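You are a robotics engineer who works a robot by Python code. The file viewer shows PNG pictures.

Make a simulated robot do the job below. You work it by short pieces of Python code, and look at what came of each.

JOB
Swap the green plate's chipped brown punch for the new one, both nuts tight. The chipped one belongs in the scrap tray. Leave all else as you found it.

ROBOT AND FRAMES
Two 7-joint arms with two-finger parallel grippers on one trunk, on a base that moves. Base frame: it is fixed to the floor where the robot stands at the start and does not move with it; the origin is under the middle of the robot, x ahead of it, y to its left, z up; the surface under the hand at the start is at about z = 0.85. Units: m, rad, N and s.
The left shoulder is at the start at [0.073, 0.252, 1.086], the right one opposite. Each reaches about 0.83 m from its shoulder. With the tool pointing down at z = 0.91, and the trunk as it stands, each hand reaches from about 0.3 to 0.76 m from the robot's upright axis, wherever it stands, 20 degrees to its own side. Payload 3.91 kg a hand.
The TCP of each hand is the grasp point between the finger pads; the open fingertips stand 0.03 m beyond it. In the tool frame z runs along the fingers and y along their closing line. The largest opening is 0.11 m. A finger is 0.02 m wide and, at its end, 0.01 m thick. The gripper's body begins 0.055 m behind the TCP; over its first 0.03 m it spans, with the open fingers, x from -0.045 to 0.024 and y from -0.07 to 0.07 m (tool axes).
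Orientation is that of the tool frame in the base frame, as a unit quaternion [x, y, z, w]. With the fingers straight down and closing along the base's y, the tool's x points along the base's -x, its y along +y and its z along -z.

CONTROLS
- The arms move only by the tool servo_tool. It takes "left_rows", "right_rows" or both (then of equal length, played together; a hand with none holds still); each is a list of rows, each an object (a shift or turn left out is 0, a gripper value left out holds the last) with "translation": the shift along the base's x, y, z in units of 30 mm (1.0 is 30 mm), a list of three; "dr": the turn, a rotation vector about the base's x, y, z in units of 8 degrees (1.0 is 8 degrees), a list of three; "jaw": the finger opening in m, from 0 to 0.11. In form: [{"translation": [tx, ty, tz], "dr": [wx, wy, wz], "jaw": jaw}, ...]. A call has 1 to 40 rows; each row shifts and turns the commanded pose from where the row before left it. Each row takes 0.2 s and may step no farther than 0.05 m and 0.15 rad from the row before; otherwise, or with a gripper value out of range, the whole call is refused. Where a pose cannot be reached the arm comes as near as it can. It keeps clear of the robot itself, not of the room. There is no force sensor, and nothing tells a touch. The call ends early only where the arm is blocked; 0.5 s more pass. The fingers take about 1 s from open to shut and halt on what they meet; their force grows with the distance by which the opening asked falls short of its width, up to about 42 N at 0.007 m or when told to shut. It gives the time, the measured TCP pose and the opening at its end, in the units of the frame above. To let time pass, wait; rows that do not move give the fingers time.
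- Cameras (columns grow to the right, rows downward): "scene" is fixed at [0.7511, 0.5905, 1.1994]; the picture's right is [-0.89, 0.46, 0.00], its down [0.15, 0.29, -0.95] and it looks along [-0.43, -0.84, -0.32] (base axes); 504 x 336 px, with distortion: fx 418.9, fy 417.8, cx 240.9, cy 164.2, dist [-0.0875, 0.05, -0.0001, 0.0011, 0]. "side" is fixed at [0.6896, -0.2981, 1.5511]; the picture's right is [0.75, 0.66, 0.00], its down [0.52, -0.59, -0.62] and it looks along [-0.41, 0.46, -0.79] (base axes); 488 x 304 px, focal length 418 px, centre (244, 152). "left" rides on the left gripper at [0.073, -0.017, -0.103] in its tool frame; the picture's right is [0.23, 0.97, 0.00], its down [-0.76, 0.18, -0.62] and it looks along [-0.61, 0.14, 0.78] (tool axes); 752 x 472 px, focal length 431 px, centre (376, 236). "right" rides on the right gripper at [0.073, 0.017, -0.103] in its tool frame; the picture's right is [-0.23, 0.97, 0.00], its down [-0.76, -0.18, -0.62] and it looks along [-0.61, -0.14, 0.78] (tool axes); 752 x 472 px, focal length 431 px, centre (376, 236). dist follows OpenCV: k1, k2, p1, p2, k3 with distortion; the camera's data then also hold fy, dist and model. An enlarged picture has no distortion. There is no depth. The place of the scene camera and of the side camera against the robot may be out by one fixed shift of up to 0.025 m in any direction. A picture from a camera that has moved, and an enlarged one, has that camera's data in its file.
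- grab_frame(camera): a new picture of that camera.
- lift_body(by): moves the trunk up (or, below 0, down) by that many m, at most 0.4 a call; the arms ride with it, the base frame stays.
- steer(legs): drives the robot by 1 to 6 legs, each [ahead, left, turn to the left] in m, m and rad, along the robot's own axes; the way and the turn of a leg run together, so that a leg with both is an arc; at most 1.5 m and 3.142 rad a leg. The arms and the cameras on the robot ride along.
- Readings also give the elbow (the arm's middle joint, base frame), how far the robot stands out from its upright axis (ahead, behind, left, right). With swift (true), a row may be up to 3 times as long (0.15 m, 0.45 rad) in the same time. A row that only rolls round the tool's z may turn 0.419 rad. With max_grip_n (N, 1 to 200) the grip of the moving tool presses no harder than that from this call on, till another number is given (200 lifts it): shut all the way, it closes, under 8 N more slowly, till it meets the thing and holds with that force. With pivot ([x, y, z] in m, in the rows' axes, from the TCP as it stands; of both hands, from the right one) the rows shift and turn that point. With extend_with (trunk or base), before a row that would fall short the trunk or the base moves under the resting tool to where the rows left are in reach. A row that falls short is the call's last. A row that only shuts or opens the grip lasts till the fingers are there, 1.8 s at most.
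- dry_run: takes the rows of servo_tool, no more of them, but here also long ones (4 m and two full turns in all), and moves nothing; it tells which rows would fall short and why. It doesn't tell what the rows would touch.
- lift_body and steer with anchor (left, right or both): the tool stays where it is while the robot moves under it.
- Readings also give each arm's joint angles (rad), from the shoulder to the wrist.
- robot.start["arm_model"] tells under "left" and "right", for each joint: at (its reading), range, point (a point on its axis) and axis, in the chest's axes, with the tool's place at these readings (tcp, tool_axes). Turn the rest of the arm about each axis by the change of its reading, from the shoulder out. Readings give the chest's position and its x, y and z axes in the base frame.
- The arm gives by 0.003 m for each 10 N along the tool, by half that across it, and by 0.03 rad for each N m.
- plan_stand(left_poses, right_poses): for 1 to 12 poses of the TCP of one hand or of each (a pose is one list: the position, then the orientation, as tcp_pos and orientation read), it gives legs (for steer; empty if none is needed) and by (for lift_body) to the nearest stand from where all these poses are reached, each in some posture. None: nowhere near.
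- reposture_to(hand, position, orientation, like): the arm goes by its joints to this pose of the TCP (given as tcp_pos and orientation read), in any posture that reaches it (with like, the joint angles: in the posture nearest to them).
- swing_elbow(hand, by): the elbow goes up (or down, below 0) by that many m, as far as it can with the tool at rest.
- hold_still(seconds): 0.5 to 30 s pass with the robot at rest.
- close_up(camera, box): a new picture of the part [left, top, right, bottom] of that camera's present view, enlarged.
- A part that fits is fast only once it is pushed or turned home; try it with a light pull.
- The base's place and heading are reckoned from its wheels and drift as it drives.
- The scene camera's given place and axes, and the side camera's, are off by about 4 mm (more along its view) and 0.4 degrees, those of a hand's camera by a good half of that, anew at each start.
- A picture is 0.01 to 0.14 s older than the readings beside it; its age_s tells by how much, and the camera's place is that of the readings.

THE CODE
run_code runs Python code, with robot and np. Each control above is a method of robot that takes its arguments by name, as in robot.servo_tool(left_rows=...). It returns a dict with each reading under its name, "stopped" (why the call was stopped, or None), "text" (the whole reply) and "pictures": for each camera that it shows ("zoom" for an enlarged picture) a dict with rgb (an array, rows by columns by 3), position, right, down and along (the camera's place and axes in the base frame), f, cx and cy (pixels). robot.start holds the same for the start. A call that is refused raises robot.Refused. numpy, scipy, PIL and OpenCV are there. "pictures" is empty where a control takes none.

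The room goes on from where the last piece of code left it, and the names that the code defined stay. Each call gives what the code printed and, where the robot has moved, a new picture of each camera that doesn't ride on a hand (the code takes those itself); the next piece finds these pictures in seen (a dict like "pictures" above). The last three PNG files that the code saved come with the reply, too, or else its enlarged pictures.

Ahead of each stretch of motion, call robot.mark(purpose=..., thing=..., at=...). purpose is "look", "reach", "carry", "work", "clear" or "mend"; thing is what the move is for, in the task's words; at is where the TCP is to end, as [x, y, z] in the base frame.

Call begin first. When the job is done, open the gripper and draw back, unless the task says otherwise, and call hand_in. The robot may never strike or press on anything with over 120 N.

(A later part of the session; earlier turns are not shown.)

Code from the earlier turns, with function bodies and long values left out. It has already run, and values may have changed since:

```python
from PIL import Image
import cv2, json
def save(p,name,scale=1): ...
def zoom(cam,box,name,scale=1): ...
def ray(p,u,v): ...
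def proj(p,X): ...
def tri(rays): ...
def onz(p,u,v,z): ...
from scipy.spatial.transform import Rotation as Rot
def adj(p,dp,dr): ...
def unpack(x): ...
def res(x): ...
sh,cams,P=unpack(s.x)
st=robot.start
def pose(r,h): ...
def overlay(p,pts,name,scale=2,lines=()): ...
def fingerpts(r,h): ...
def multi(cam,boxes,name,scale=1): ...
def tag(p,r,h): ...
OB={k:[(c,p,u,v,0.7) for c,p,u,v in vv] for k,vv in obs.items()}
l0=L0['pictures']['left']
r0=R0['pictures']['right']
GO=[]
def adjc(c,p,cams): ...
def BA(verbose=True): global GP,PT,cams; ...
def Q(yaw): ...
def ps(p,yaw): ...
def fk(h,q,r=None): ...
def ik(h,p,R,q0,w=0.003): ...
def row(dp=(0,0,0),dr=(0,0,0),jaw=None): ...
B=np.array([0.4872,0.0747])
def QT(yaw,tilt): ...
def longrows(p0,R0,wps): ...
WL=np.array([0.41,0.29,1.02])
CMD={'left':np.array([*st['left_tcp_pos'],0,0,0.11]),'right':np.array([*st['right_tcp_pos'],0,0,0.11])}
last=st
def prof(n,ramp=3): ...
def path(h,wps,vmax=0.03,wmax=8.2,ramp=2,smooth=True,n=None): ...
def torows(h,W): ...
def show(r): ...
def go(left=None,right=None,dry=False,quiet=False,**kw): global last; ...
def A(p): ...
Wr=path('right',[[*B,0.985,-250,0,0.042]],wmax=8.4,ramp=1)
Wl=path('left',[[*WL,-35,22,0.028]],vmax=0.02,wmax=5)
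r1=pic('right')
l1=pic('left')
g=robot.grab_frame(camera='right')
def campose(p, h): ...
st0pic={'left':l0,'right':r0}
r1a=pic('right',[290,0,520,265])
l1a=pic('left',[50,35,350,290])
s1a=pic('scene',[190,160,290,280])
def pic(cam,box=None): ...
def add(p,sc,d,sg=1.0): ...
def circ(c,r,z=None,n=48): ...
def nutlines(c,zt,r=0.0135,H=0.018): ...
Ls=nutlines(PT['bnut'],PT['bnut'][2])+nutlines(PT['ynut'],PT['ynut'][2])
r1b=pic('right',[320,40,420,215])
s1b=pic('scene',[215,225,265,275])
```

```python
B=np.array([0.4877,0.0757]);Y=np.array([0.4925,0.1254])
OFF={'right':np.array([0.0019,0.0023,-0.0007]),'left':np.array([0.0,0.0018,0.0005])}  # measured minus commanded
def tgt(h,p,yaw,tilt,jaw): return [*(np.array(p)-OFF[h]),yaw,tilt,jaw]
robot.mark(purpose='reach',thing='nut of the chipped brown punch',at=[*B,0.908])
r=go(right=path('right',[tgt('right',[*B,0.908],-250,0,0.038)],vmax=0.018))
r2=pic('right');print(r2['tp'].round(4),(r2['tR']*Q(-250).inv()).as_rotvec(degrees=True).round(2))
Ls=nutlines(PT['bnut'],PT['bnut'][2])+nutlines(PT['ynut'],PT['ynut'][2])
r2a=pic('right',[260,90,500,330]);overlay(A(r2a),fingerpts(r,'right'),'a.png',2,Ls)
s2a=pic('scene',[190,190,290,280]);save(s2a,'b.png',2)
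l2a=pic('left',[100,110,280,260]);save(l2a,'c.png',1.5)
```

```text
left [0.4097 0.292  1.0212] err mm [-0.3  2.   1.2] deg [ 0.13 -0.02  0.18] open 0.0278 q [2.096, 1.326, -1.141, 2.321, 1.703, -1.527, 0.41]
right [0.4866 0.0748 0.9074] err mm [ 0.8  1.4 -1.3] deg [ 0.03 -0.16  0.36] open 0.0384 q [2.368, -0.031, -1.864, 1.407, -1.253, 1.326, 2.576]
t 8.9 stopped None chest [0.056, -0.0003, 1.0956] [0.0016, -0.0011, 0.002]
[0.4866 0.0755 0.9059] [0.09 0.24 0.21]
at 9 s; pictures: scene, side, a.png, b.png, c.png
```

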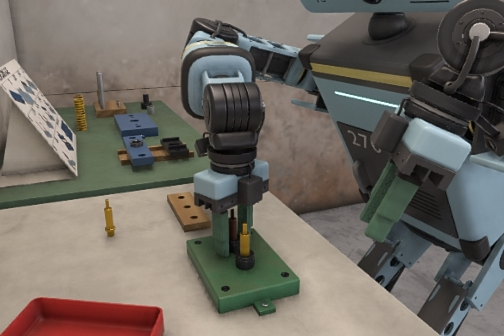

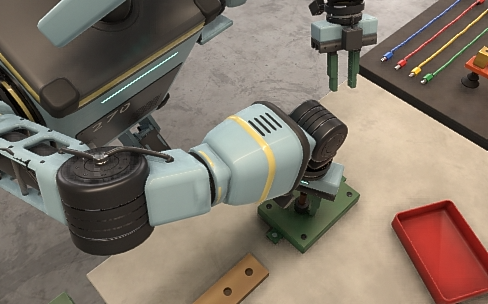

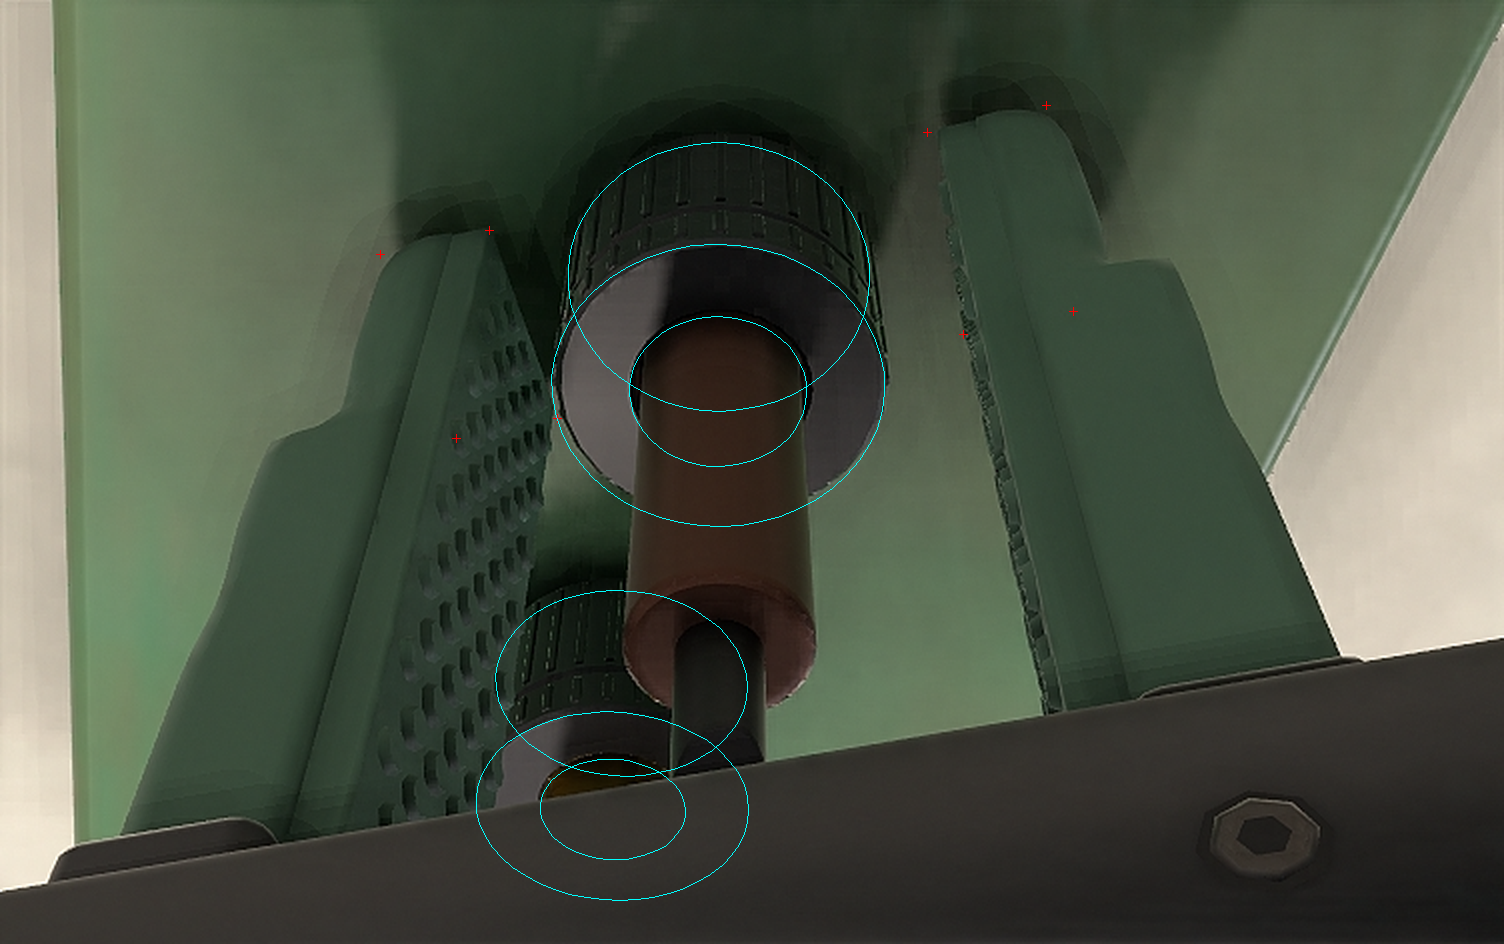

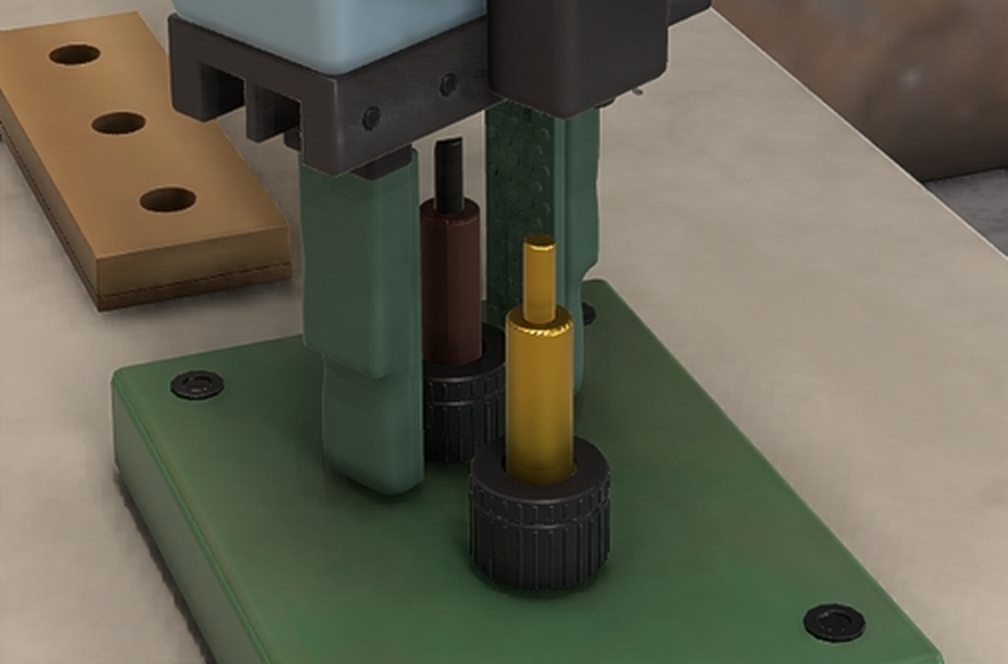

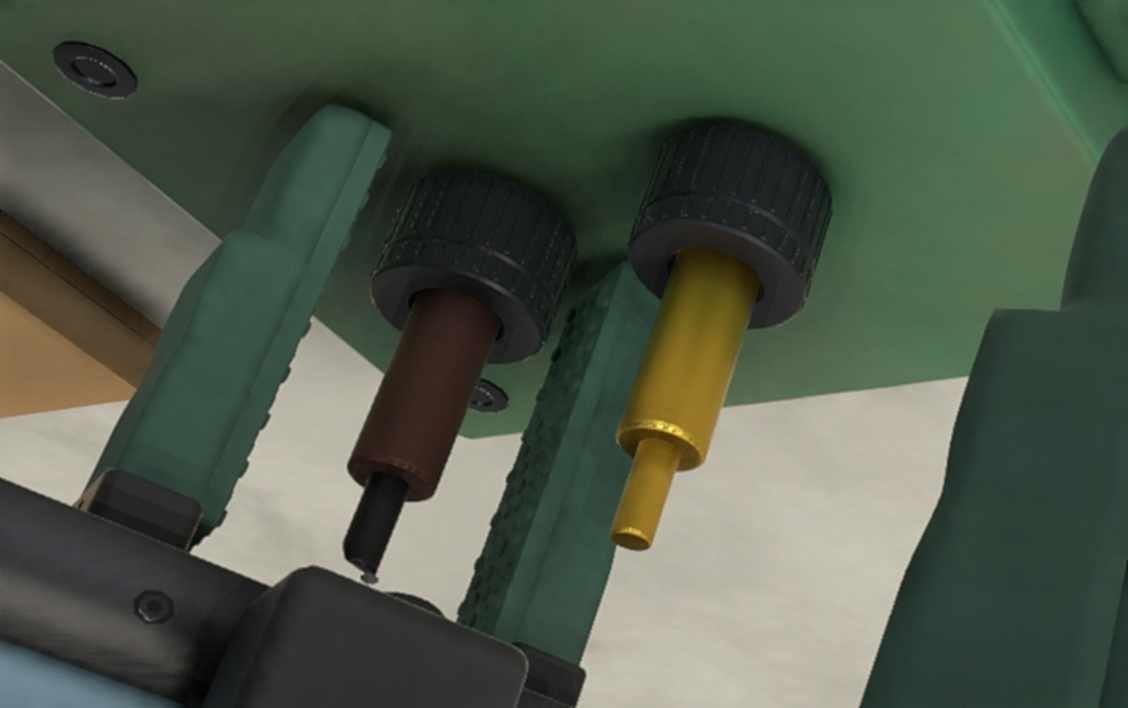

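```python
OFF['right']=np.array([0.0011,0.0018,-0.0013])
robot.mark(purpose='reach',thing='nut of the chipped brown punch',at=[*B,0.908])
c=tgt('right',[*B,0.908],-250,0,0.038);c2=c[:5]+[0.018]
r=go(right=[c,c2])
r3=pic('right',[290,100,470,260]);l3=pic('left',[130,120,240,210]);s3=pic('scene',[205,215,275,275])
print(r3['tp'].round(4))
save(r3,'a.png',1.5)
def turn(h,dyaw,pitch,wmax=20,ramp=2,dz=0,**kw):
    c=CMD[h].copy();c[3]+=dyaw;c[2]+=pitch*dyaw/360+dz
    W=path(h,[c],wmax=wmax,ramp=ramp)
    try: return go(**{h:W},**kw)
    except robot.Refused as e:
        print('refused:',e);return None
if 0.022<r['right_opening']<0.029:
    robot.mark(purpose='work',thing='nut of the chipped brown punch (unscrew)',at=[*B,0.9105])
    r=turn('right',300,0.003,ramp=3)
    r4=pic('right',[290,100,470,260]);l4=pic('left',[130,120,240,210]);s4=pic('scene',[205,215,275,275])
    print(r4['tp'].round(4))
    save(r4,'b.png',1.5);save(l4,'c.png',1.5)
```

```text
left [0.4096 0.2919 1.0212] err mm [-0.4  1.9  1.2] deg [ 0.13 -0.02  0.18] open 0.0278 q [2.096, 1.326, -1.141, 2.321, 1.703, -1.527, 0.412]
right [0.4877 0.0751 0.9092] err mm [ 1.1  1.2 -0.1] deg [0.   0.   0.36] open 0.0262 q [2.367, -0.033, -1.864, 1.4, -1.251, 1.33, 2.571]
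t 9.6 stopped None chest [0.0559, -0.0004, 1.0956] [0.0016, -0.0011, 0.002]
[0.4877 0.0753 0.907 ]
left [0.4102 0.2925 1.0209] err mm [0.2 2.5 0.9] deg [ 0.13 -0.02  0.18] open 0.0278 q [2.093, 1.326, -1.145, 2.323, 1.7, -1.524, 0.41]
right [0.4881 0.0764 0.9077] err mm [ 1.5  2.5 -4.1] deg [0.1  0.05 0.57] open 0.0259 q [2.166, 0.003, -1.611, 1.407, -1.503, 1.539, -2.621]
t 13.8 stopped None chest [0.0553, 0.0005, 1.0957] [0.0016, -0.0011, 0.002]
[0.4881 0.0754 0.9088]
at 14 s; pictures: scene, side, a.png, b.png, c.png
```

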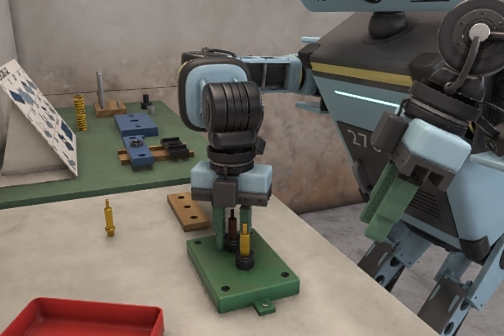

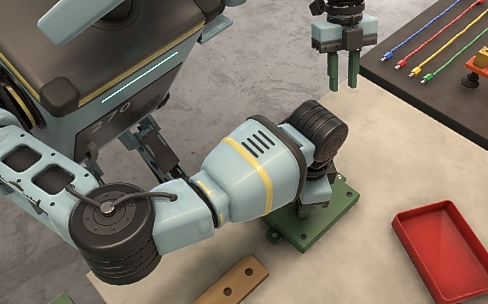

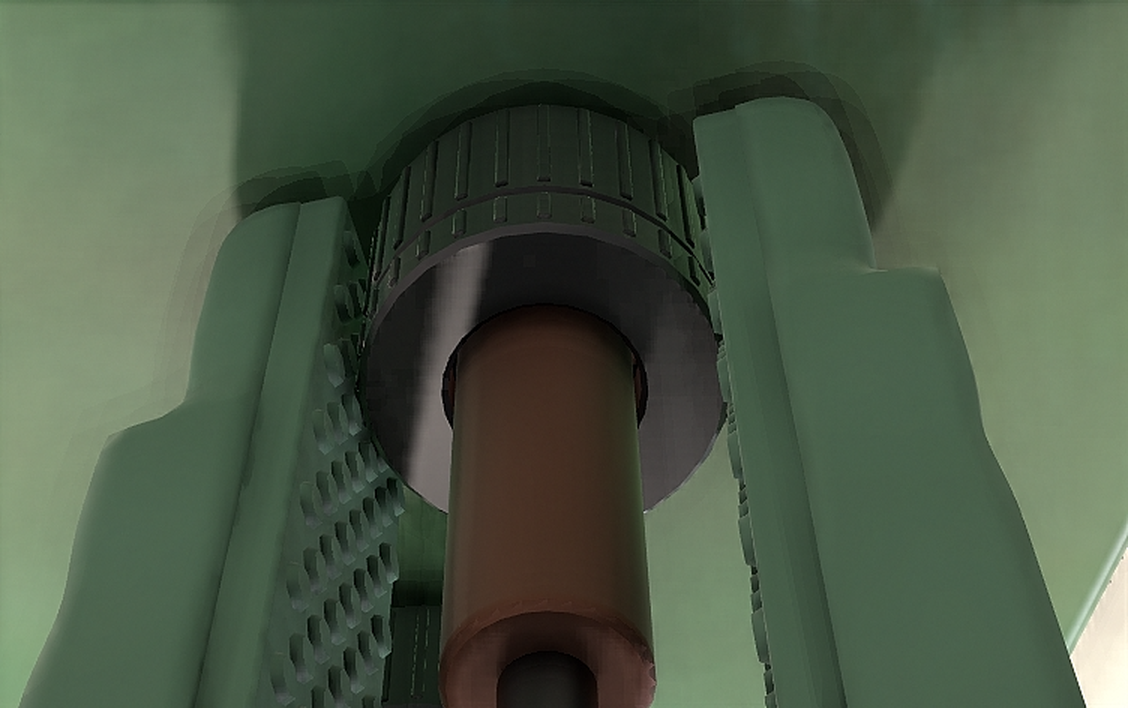

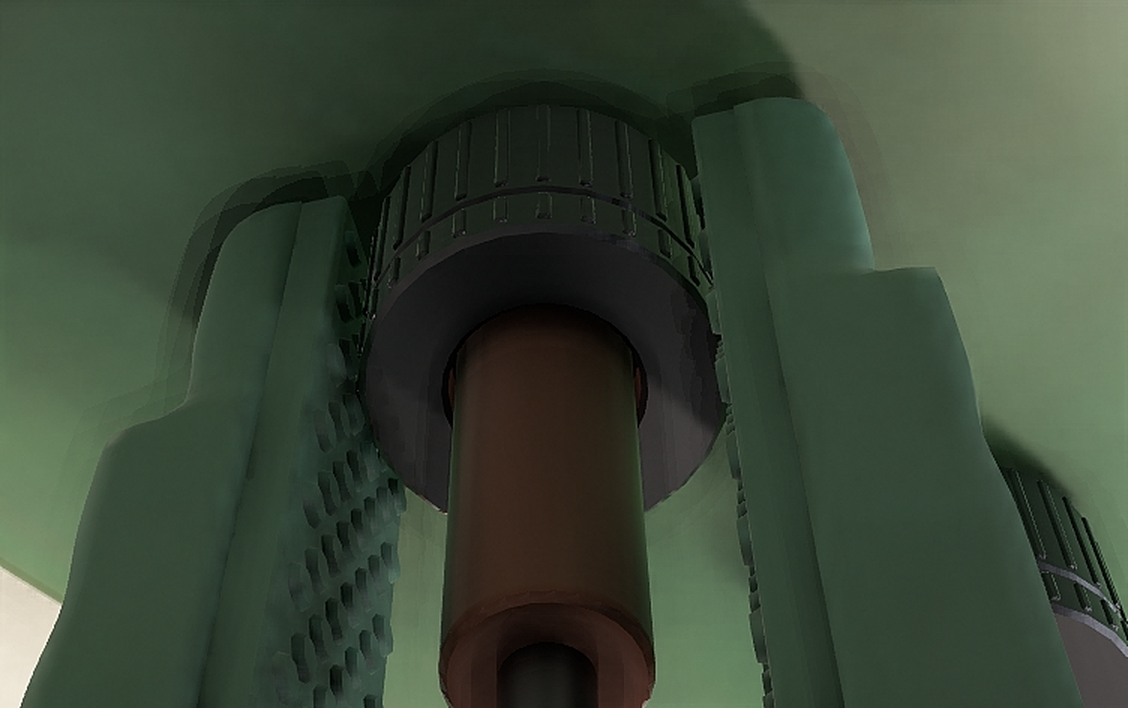

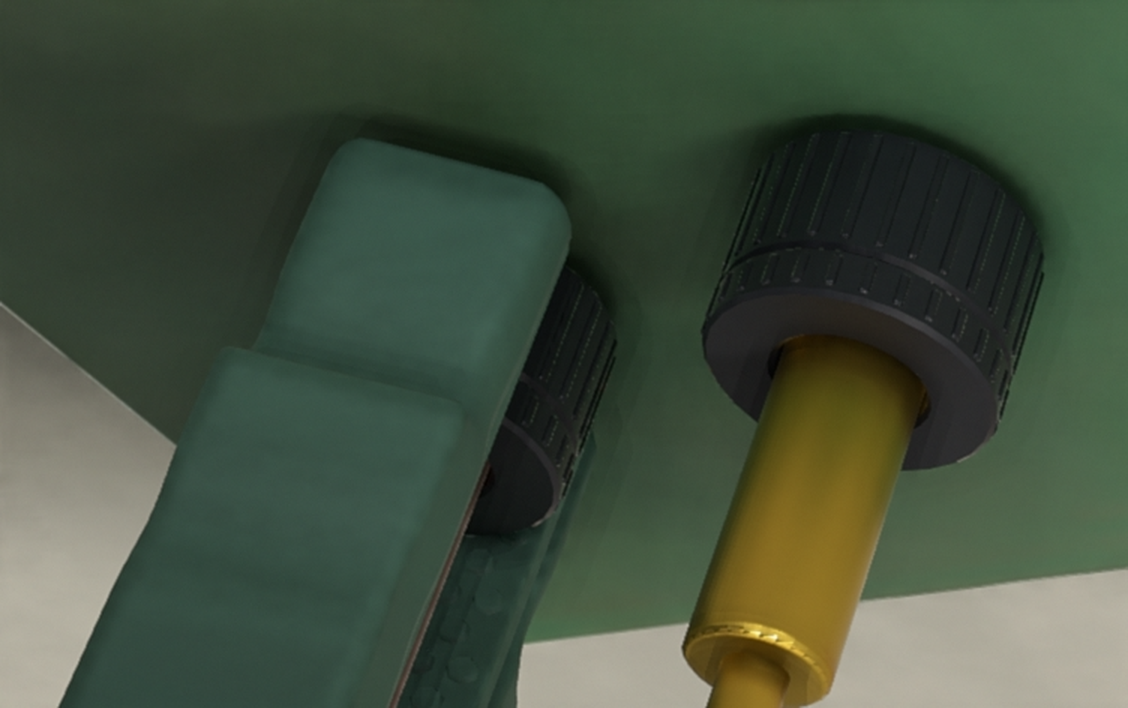

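```python
def gam(a,g=0.55): return (255*(a/255.)**g).astype(np.uint8)
def side(ims,name,sc=2,crop=None,g=0.55):
    L=[gam(p['rgb'] if crop is None else p['rgb'][crop[1]:crop[3],crop[0]:crop[2]],g) for p in ims]
    im=Image.fromarray(np.hstack(L));im.resize((int(im.width*sc),int(im.height*sc)),Image.LANCZOS).save(name)
side([s3,s4],'a.png',3,(130,20,380,300))
r4b=pic('right');save(r4b,'b.png',1.5)
```

```text
at 14 s; pictures: a.png, b.png
```

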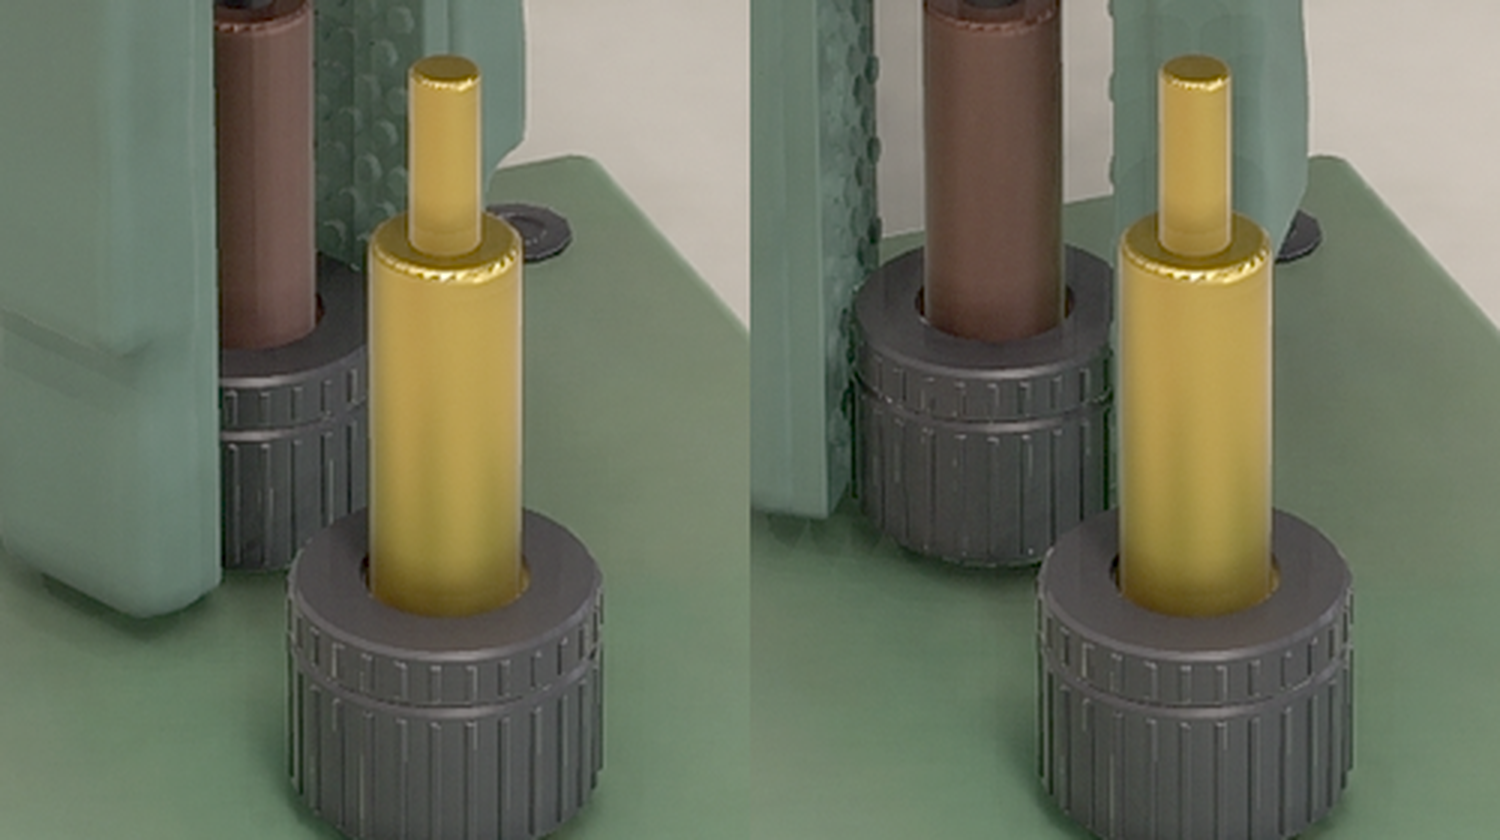

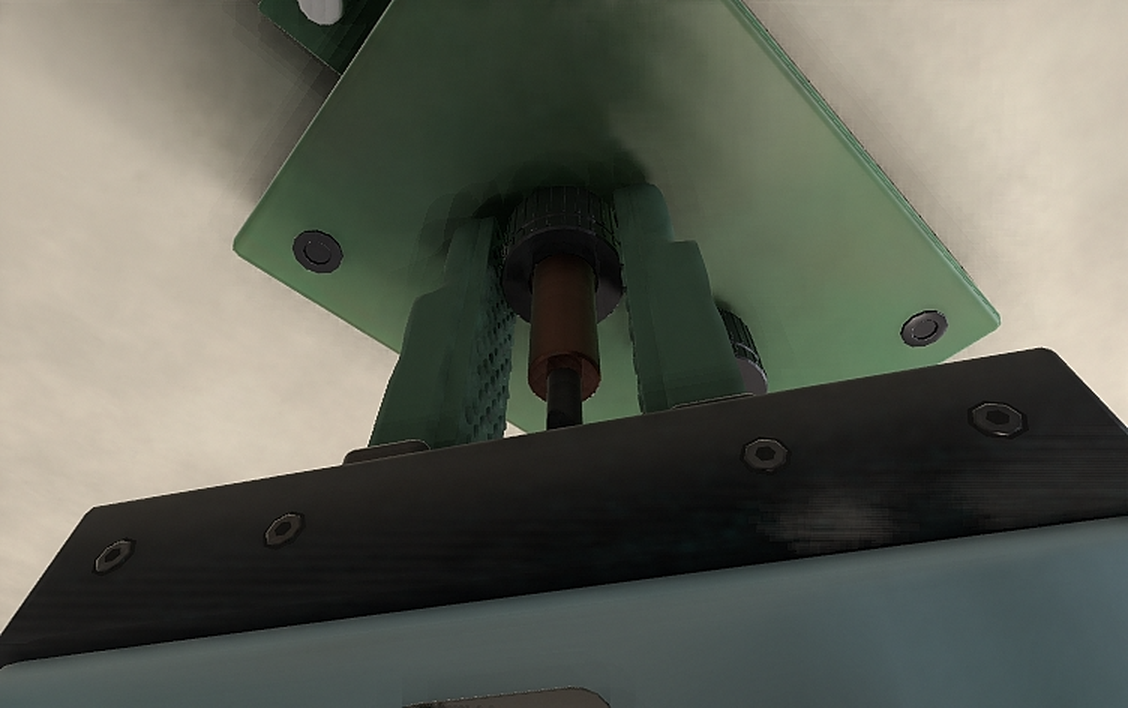

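```python
def chain(h,steps):
    # steps: list of (target state, kwargs for path) or ('jaw',value) or ('wait',n)
    keep=CMD[h].copy();W=[]
    for s in steps:
        if isinstance(s[0],str):
            c=CMD[h].copy()
            if s[0]=='jaw': c[5]=s[1];w=[c]
            else: w=[c]*s[1]
        else: w=list(path(h,[s[0]],**s[1]))
        W+=w;CMD[h]=np.array(W[-1]).copy()
    CMD[h]=keep;return np.array(W)
turned=300
def unscrew_stroke():
    global turned
    z0=0.908+0.001*turned/360;z1=z0+0.001*300/360+0.0018
    robot.mark(purpose='work',thing='nut of the chipped brown punch (unscrew)',at=[*B,z1])
    W=chain('right',[('jaw',0.036),(tgt('right',[*B,z0],-250,0,0.036),dict(wmax=23,ramp=1)),('wait',1),('jaw',0.018),(tgt('right',[*B,z1],50,0,0.018),dict(wmax=22,ramp=2))])
    r=go(right=W);turned+=300
    return r
r=unscrew_stroke()
r5=pic('right',[290,100,470,260]);s5=pic('scene',[205,215,275,275]);print(r5['tp'].round(4))
side([s4,s5],'a.png',3,(130,20,380,300));save(r5,'b.png',1.5)
```

```text
left [0.4096 0.2922 1.0212] err mm [-0.4  2.2  1.2] deg [ 0.13 -0.02  0.18] open 0.0278 q [2.091, 1.326, -1.145, 2.323, 1.698, -1.522, 0.41]
right [0.4884 0.0751 0.9109] err mm [ 1.8  1.2 -1.9] deg [-0.1  -0.05  0.57] open 0.0261 q [2.169, 0.002, -1.609, 1.403, -1.503, 1.545, -2.623]
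t 21.6 stopped None chest [0.0538, 0.0007, 1.0987] [0.0016, -0.0011, 0.002]
[0.4881 0.0752 0.9104]
at 22 s; pictures: scene, side, a.png, b.png
```

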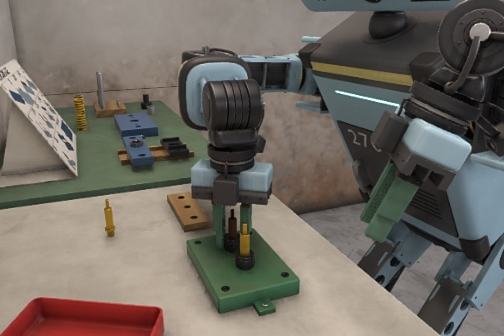

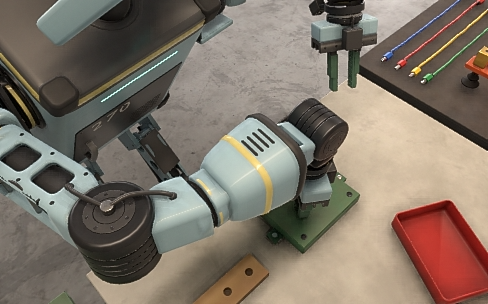

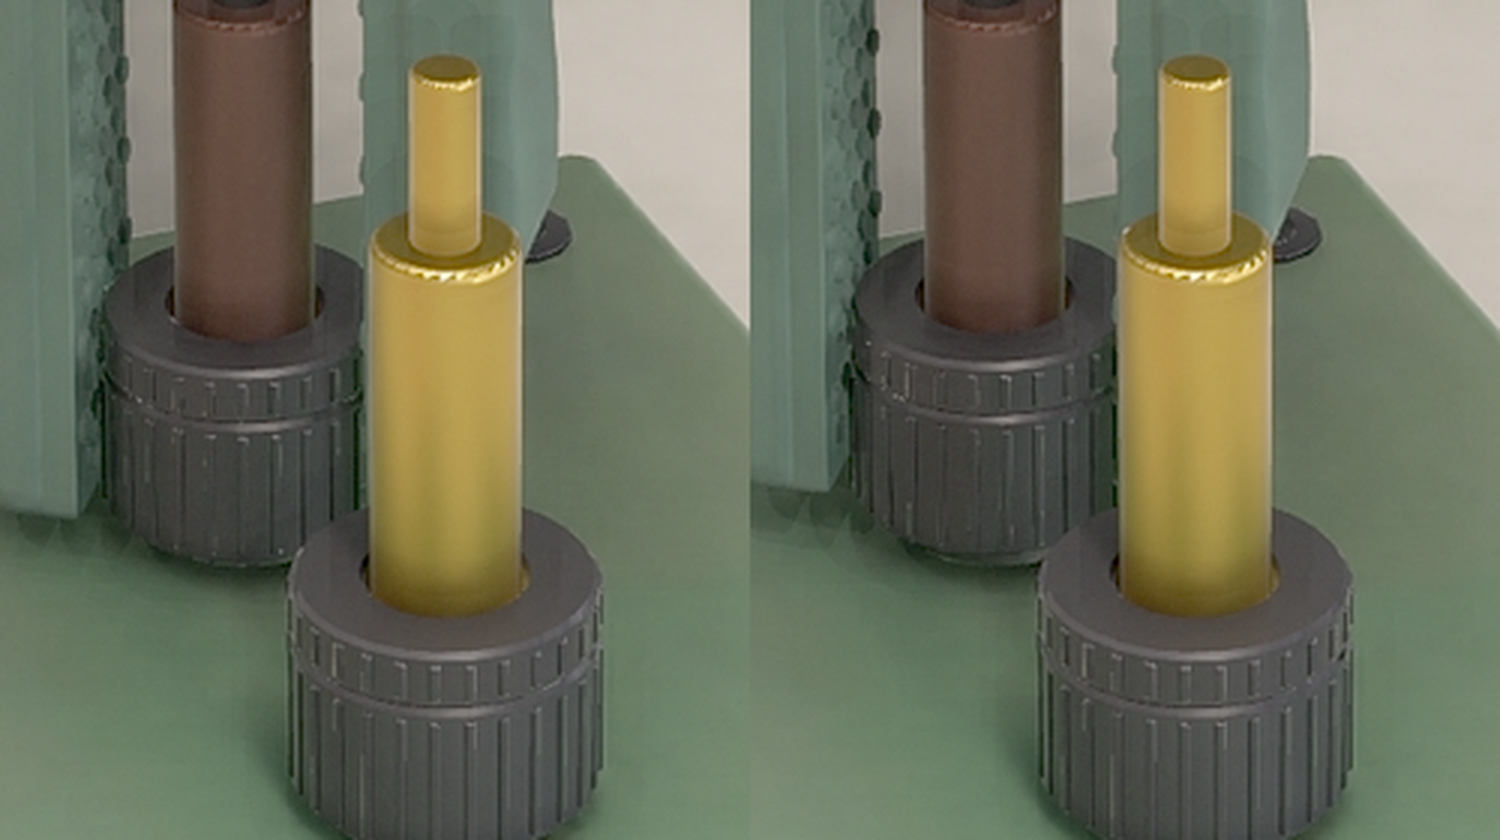

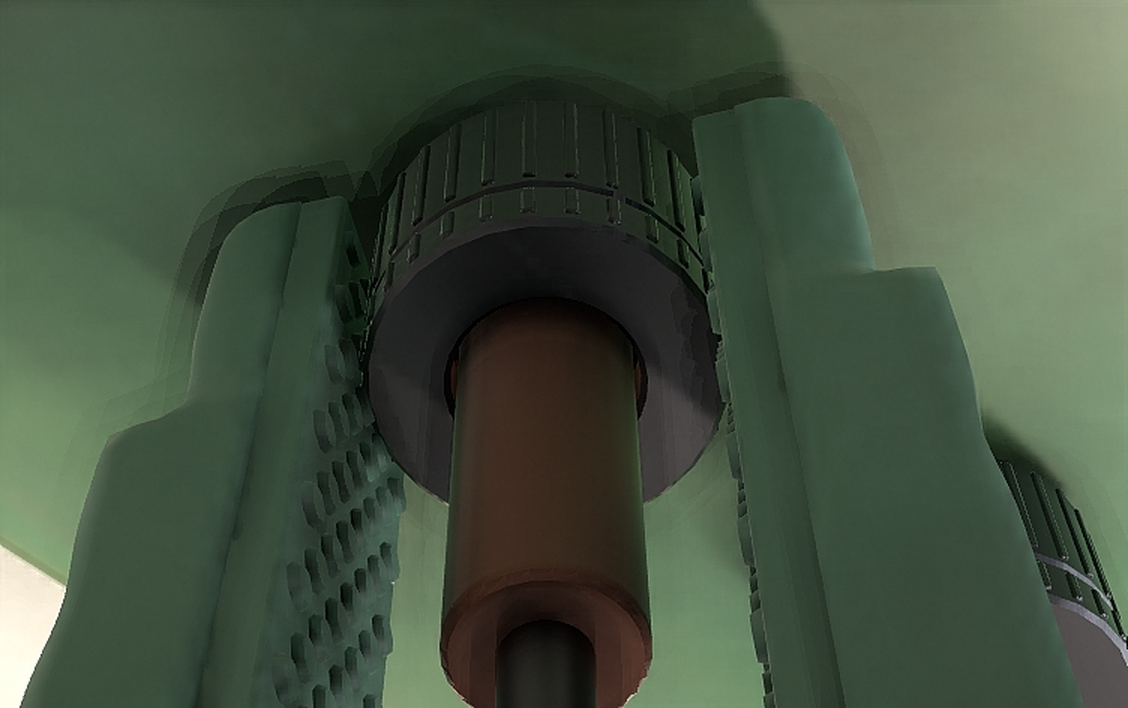

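```python
def nut_rise(p,ref):
    # vertical shift (mm) of the brown punch's nut between two scene close-ups, by its groove
    a=cv2.cvtColor(ref['rgb'],cv2.COLOR_RGB2GRAY).astype(float)[135:170,195:235].mean(1)
    b=cv2.cvtColor(p['rgb'],cv2.COLOR_RGB2GRAY).astype(float)[:,195:235].mean(1)
    ss=np.arange(-5,40,0.1);y=np.arange(135,170)
    cc=[np.corrcoef(a,np.interp(y-s,np.arange(len(b)),b))[0,1] for s in ss]
    return round(ss[int(np.argmax(cc))]/3.1,2),round(max(cc),2)
print(nut_rise(s4,s4),nut_rise(s5,s4),nut_rise(s3,s4))
c=CMD['right'].copy();c[2]+=0.003
robot.mark(purpose='work',thing='nut of the chipped brown punch (light pull)',at=[*B,0.9145])
r=go(right=path('right',[c],n=2))
s6=pic('scene',[205,215,275,275]);r6=pic('right',[290,100,470,260]);print(r6['tp'].round(4),nut_rise(s6,s4))
side([s5,s6],'a.png',3,(130,20,380,300))
```

```text
(np.float64(-0.0), np.float64(1.0)) (np.float64(0.87), np.float64(0.99)) (np.float64(-0.87), np.float64(0.98))
left [0.4099 0.2923 1.021 ] err mm [-0.1  2.3  1. ] deg [ 0.13 -0.02  0.18] open 0.0278 q [2.091, 1.326, -1.145, 2.323, 1.698, -1.522, 0.41]
right [0.4884 0.0751 0.9109] err mm [ 1.8  1.2 -4.9] deg [-0.1  -0.05  0.57] open 0.0261 q [2.169, 0.002, -1.609, 1.405, -1.503, 1.545, -2.621]
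t 22.1 stopped None chest [0.0541, 0.0009, 1.0986] [0.0016, -0.0011, 0.002]
[0.4881 0.0751 0.9104] (np.float64(0.87), np.float64(0.99))
at 22 s; pictures: scene, side, a.png
```

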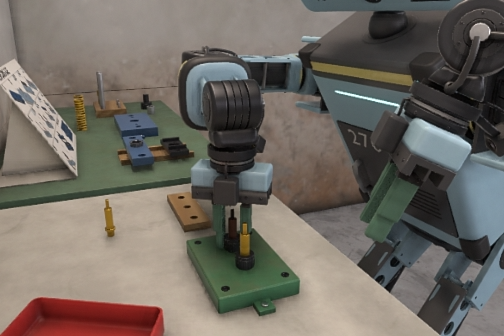

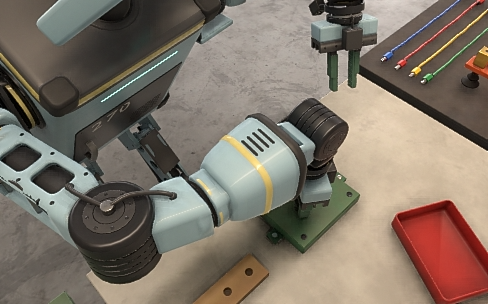

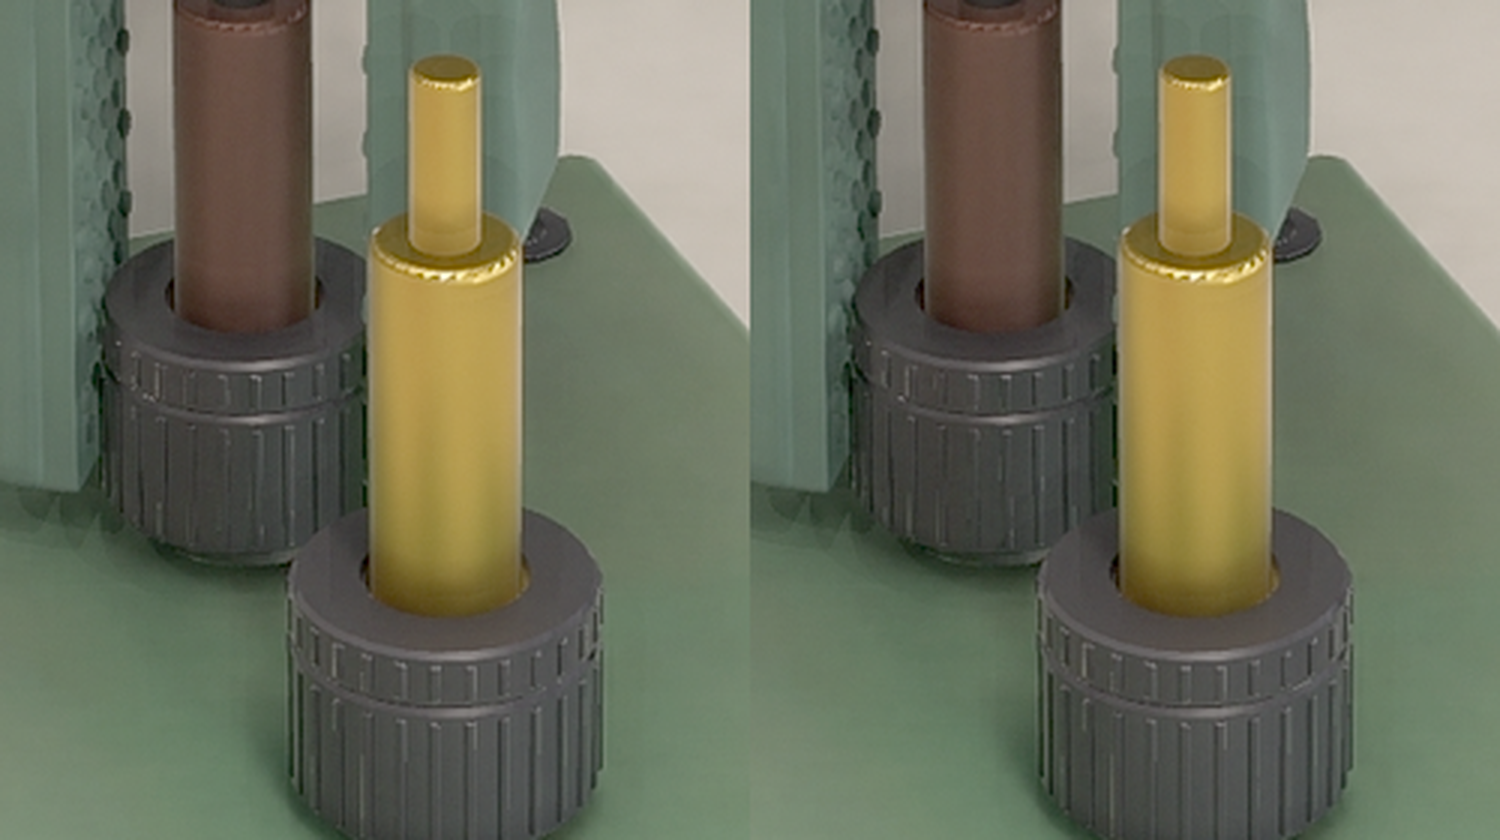

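```python
def unscrew_stroke():
    global turned
    z0=0.9075+0.001*turned/360;z1=z0+0.001*300/360+0.0035
    robot.mark(purpose='work',thing='nut of the chipped brown punch (unscrew)',at=[*B,z1])
    W=chain('right',[(tgt('right',[*B,z0+0.001],50,0,0.018),dict(n=1)),('jaw',0.036),(tgt('right',[*B,z0],-250,0,0.036),dict(wmax=23,ramp=1)),('wait',1),('jaw',0.018),(tgt('right',[*B,z1],50,0,0.018),dict(wmax=22,ramp=2))])
    r=go(right=W);turned+=300
    return r
r=unscrew_stroke()
r7=pic('right',[290,100,470,260]);s7=pic('scene',[205,215,275,275]);print(r7['tp'].round(4),nut_rise(s7,s4))
side([s6,s7],'a.png',3,(130,20,380,300));save(r7,'b.png',1.5)
```

```text
left [0.4101 0.2922 1.021 ] err mm [0.1 2.2 1. ] deg [ 0.13 -0.02  0.18] open 0.0278 q [2.089, 1.328, -1.147, 2.323, 1.698, -1.52, 0.41]
right [0.4883 0.075  0.9114] err mm [ 1.7  1.1 -3.4] deg [-0.26  0.01  0.16] open 0.026 q [2.162, 0.0, -1.6, 1.403, -1.51, 1.555, -2.616]
t 30.1 stopped None chest [0.0542, 0.0007, 1.0992] [0.0016, -0.0011, 0.002]
[0.4885 0.0745 0.9119] (np.float64(1.74), np.float64(0.99))
at 30 s; pictures: scene, side, a.png, b.png
```

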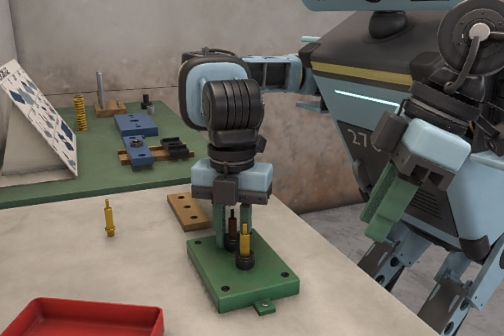

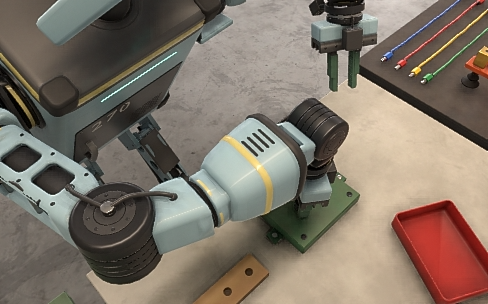

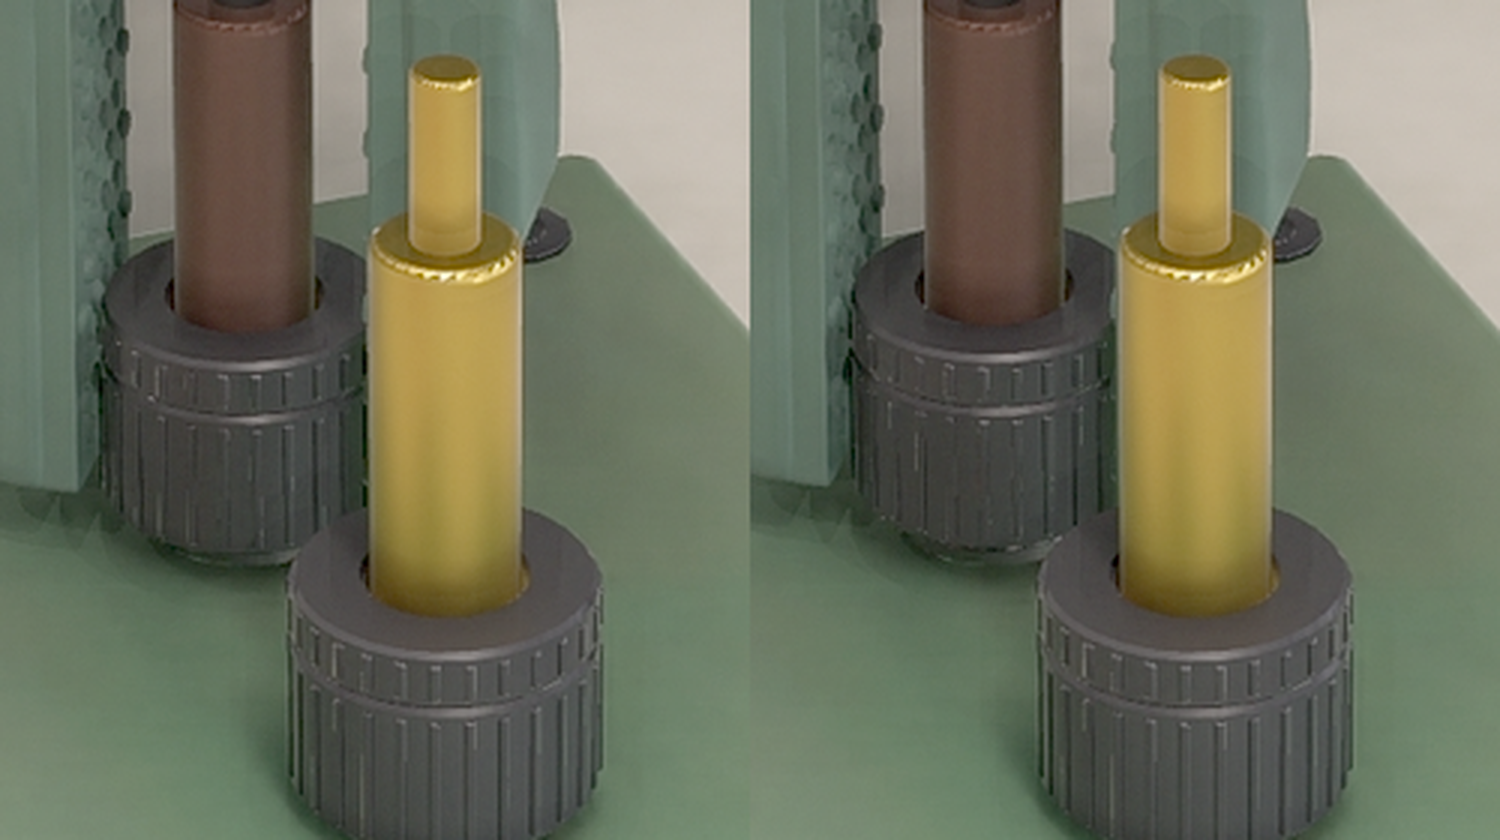

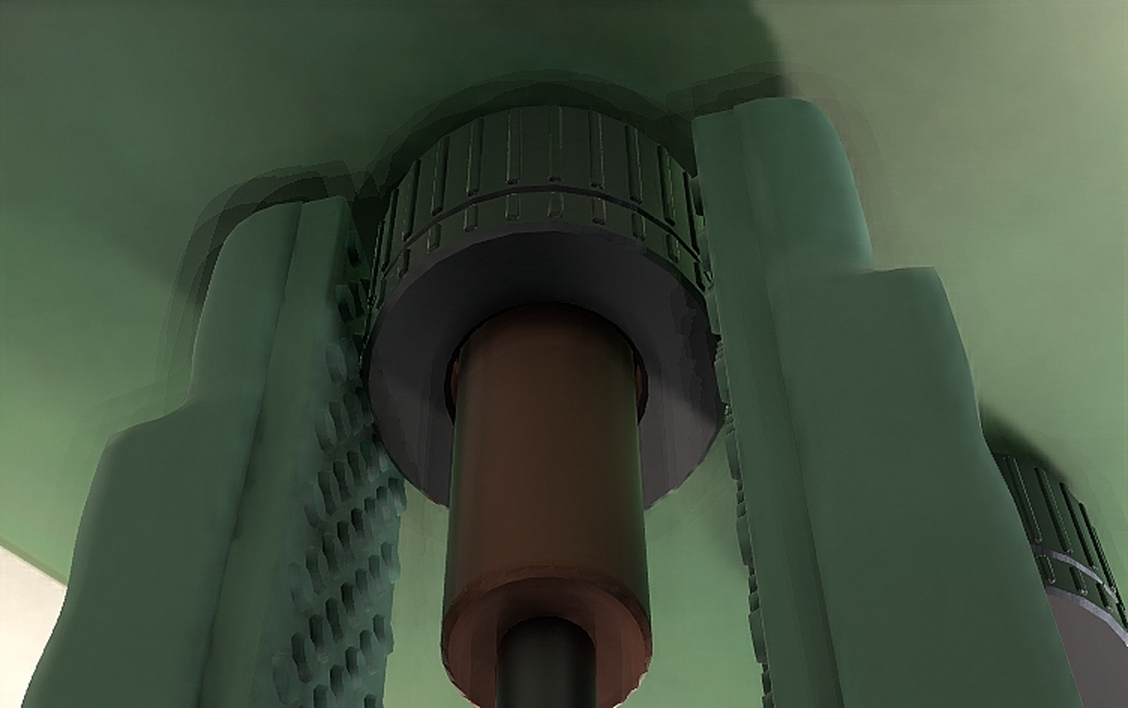

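```python
prev=1.74;SP=[s7]
for i in range(3):
    r=unscrew_stroke()
    s=pic('scene',[205,215,275,275]);SP.append(s);h,cc=nut_rise(s,s4);print(turned,h,cc)
    d=h-prev;prev=h
    if r['stopped'] or abs(d-0.87)>0.15 or cc<0.9: break
r8=pic('right',[290,100,470,260]);print(r8['tp'].round(4))
side(SP[-2:],'a.png',3,(130,20,380,300));save(r8,'b.png',1.5)
```

```text
left [0.4098 0.292  1.0212] err mm [-0.2  2.   1.2] deg [ 0.13 -0.02  0.18] open 0.0278 q [2.101, 1.325, -1.138, 2.32, 1.709, -1.531, 0.412]
right [0.4867 0.0742 0.9125] err mm [ 0.1  0.3 -3.1] deg [-0.1   0.21  0.16] open 0.026 q [2.18, 0.002, -1.604, 1.403, -1.494, 1.553, -2.615]
t 37.9 stopped None chest [0.0566, 0.0001, 1.0941] [0.0016, -0.0011, 0.002]
1200 2.61 0.99
left [0.4098 0.2922 1.0208] err mm [-0.2  2.2  0.8] deg [0.27 0.05 0.2 ] open 0.0278 q [2.091, 1.326, -1.145, 2.323, 1.7, -1.522, 0.41]
right [0.4874 0.074  0.9172] err mm [0.8 0.1 0.7] deg [-0.05  0.1   0.41] open 0.0255 q [2.176, 0.0, -1.6, 1.398, -1.496, 1.555, -2.625]
t 46.0 stopped None chest [0.0563, -0.0003, 1.0974] [0.0016, -0.0011, 0.002]
1500 7.58 0.98
[0.4883 0.0751 0.9143]
at 46 s; pictures: scene, side, a.png, b.png
```

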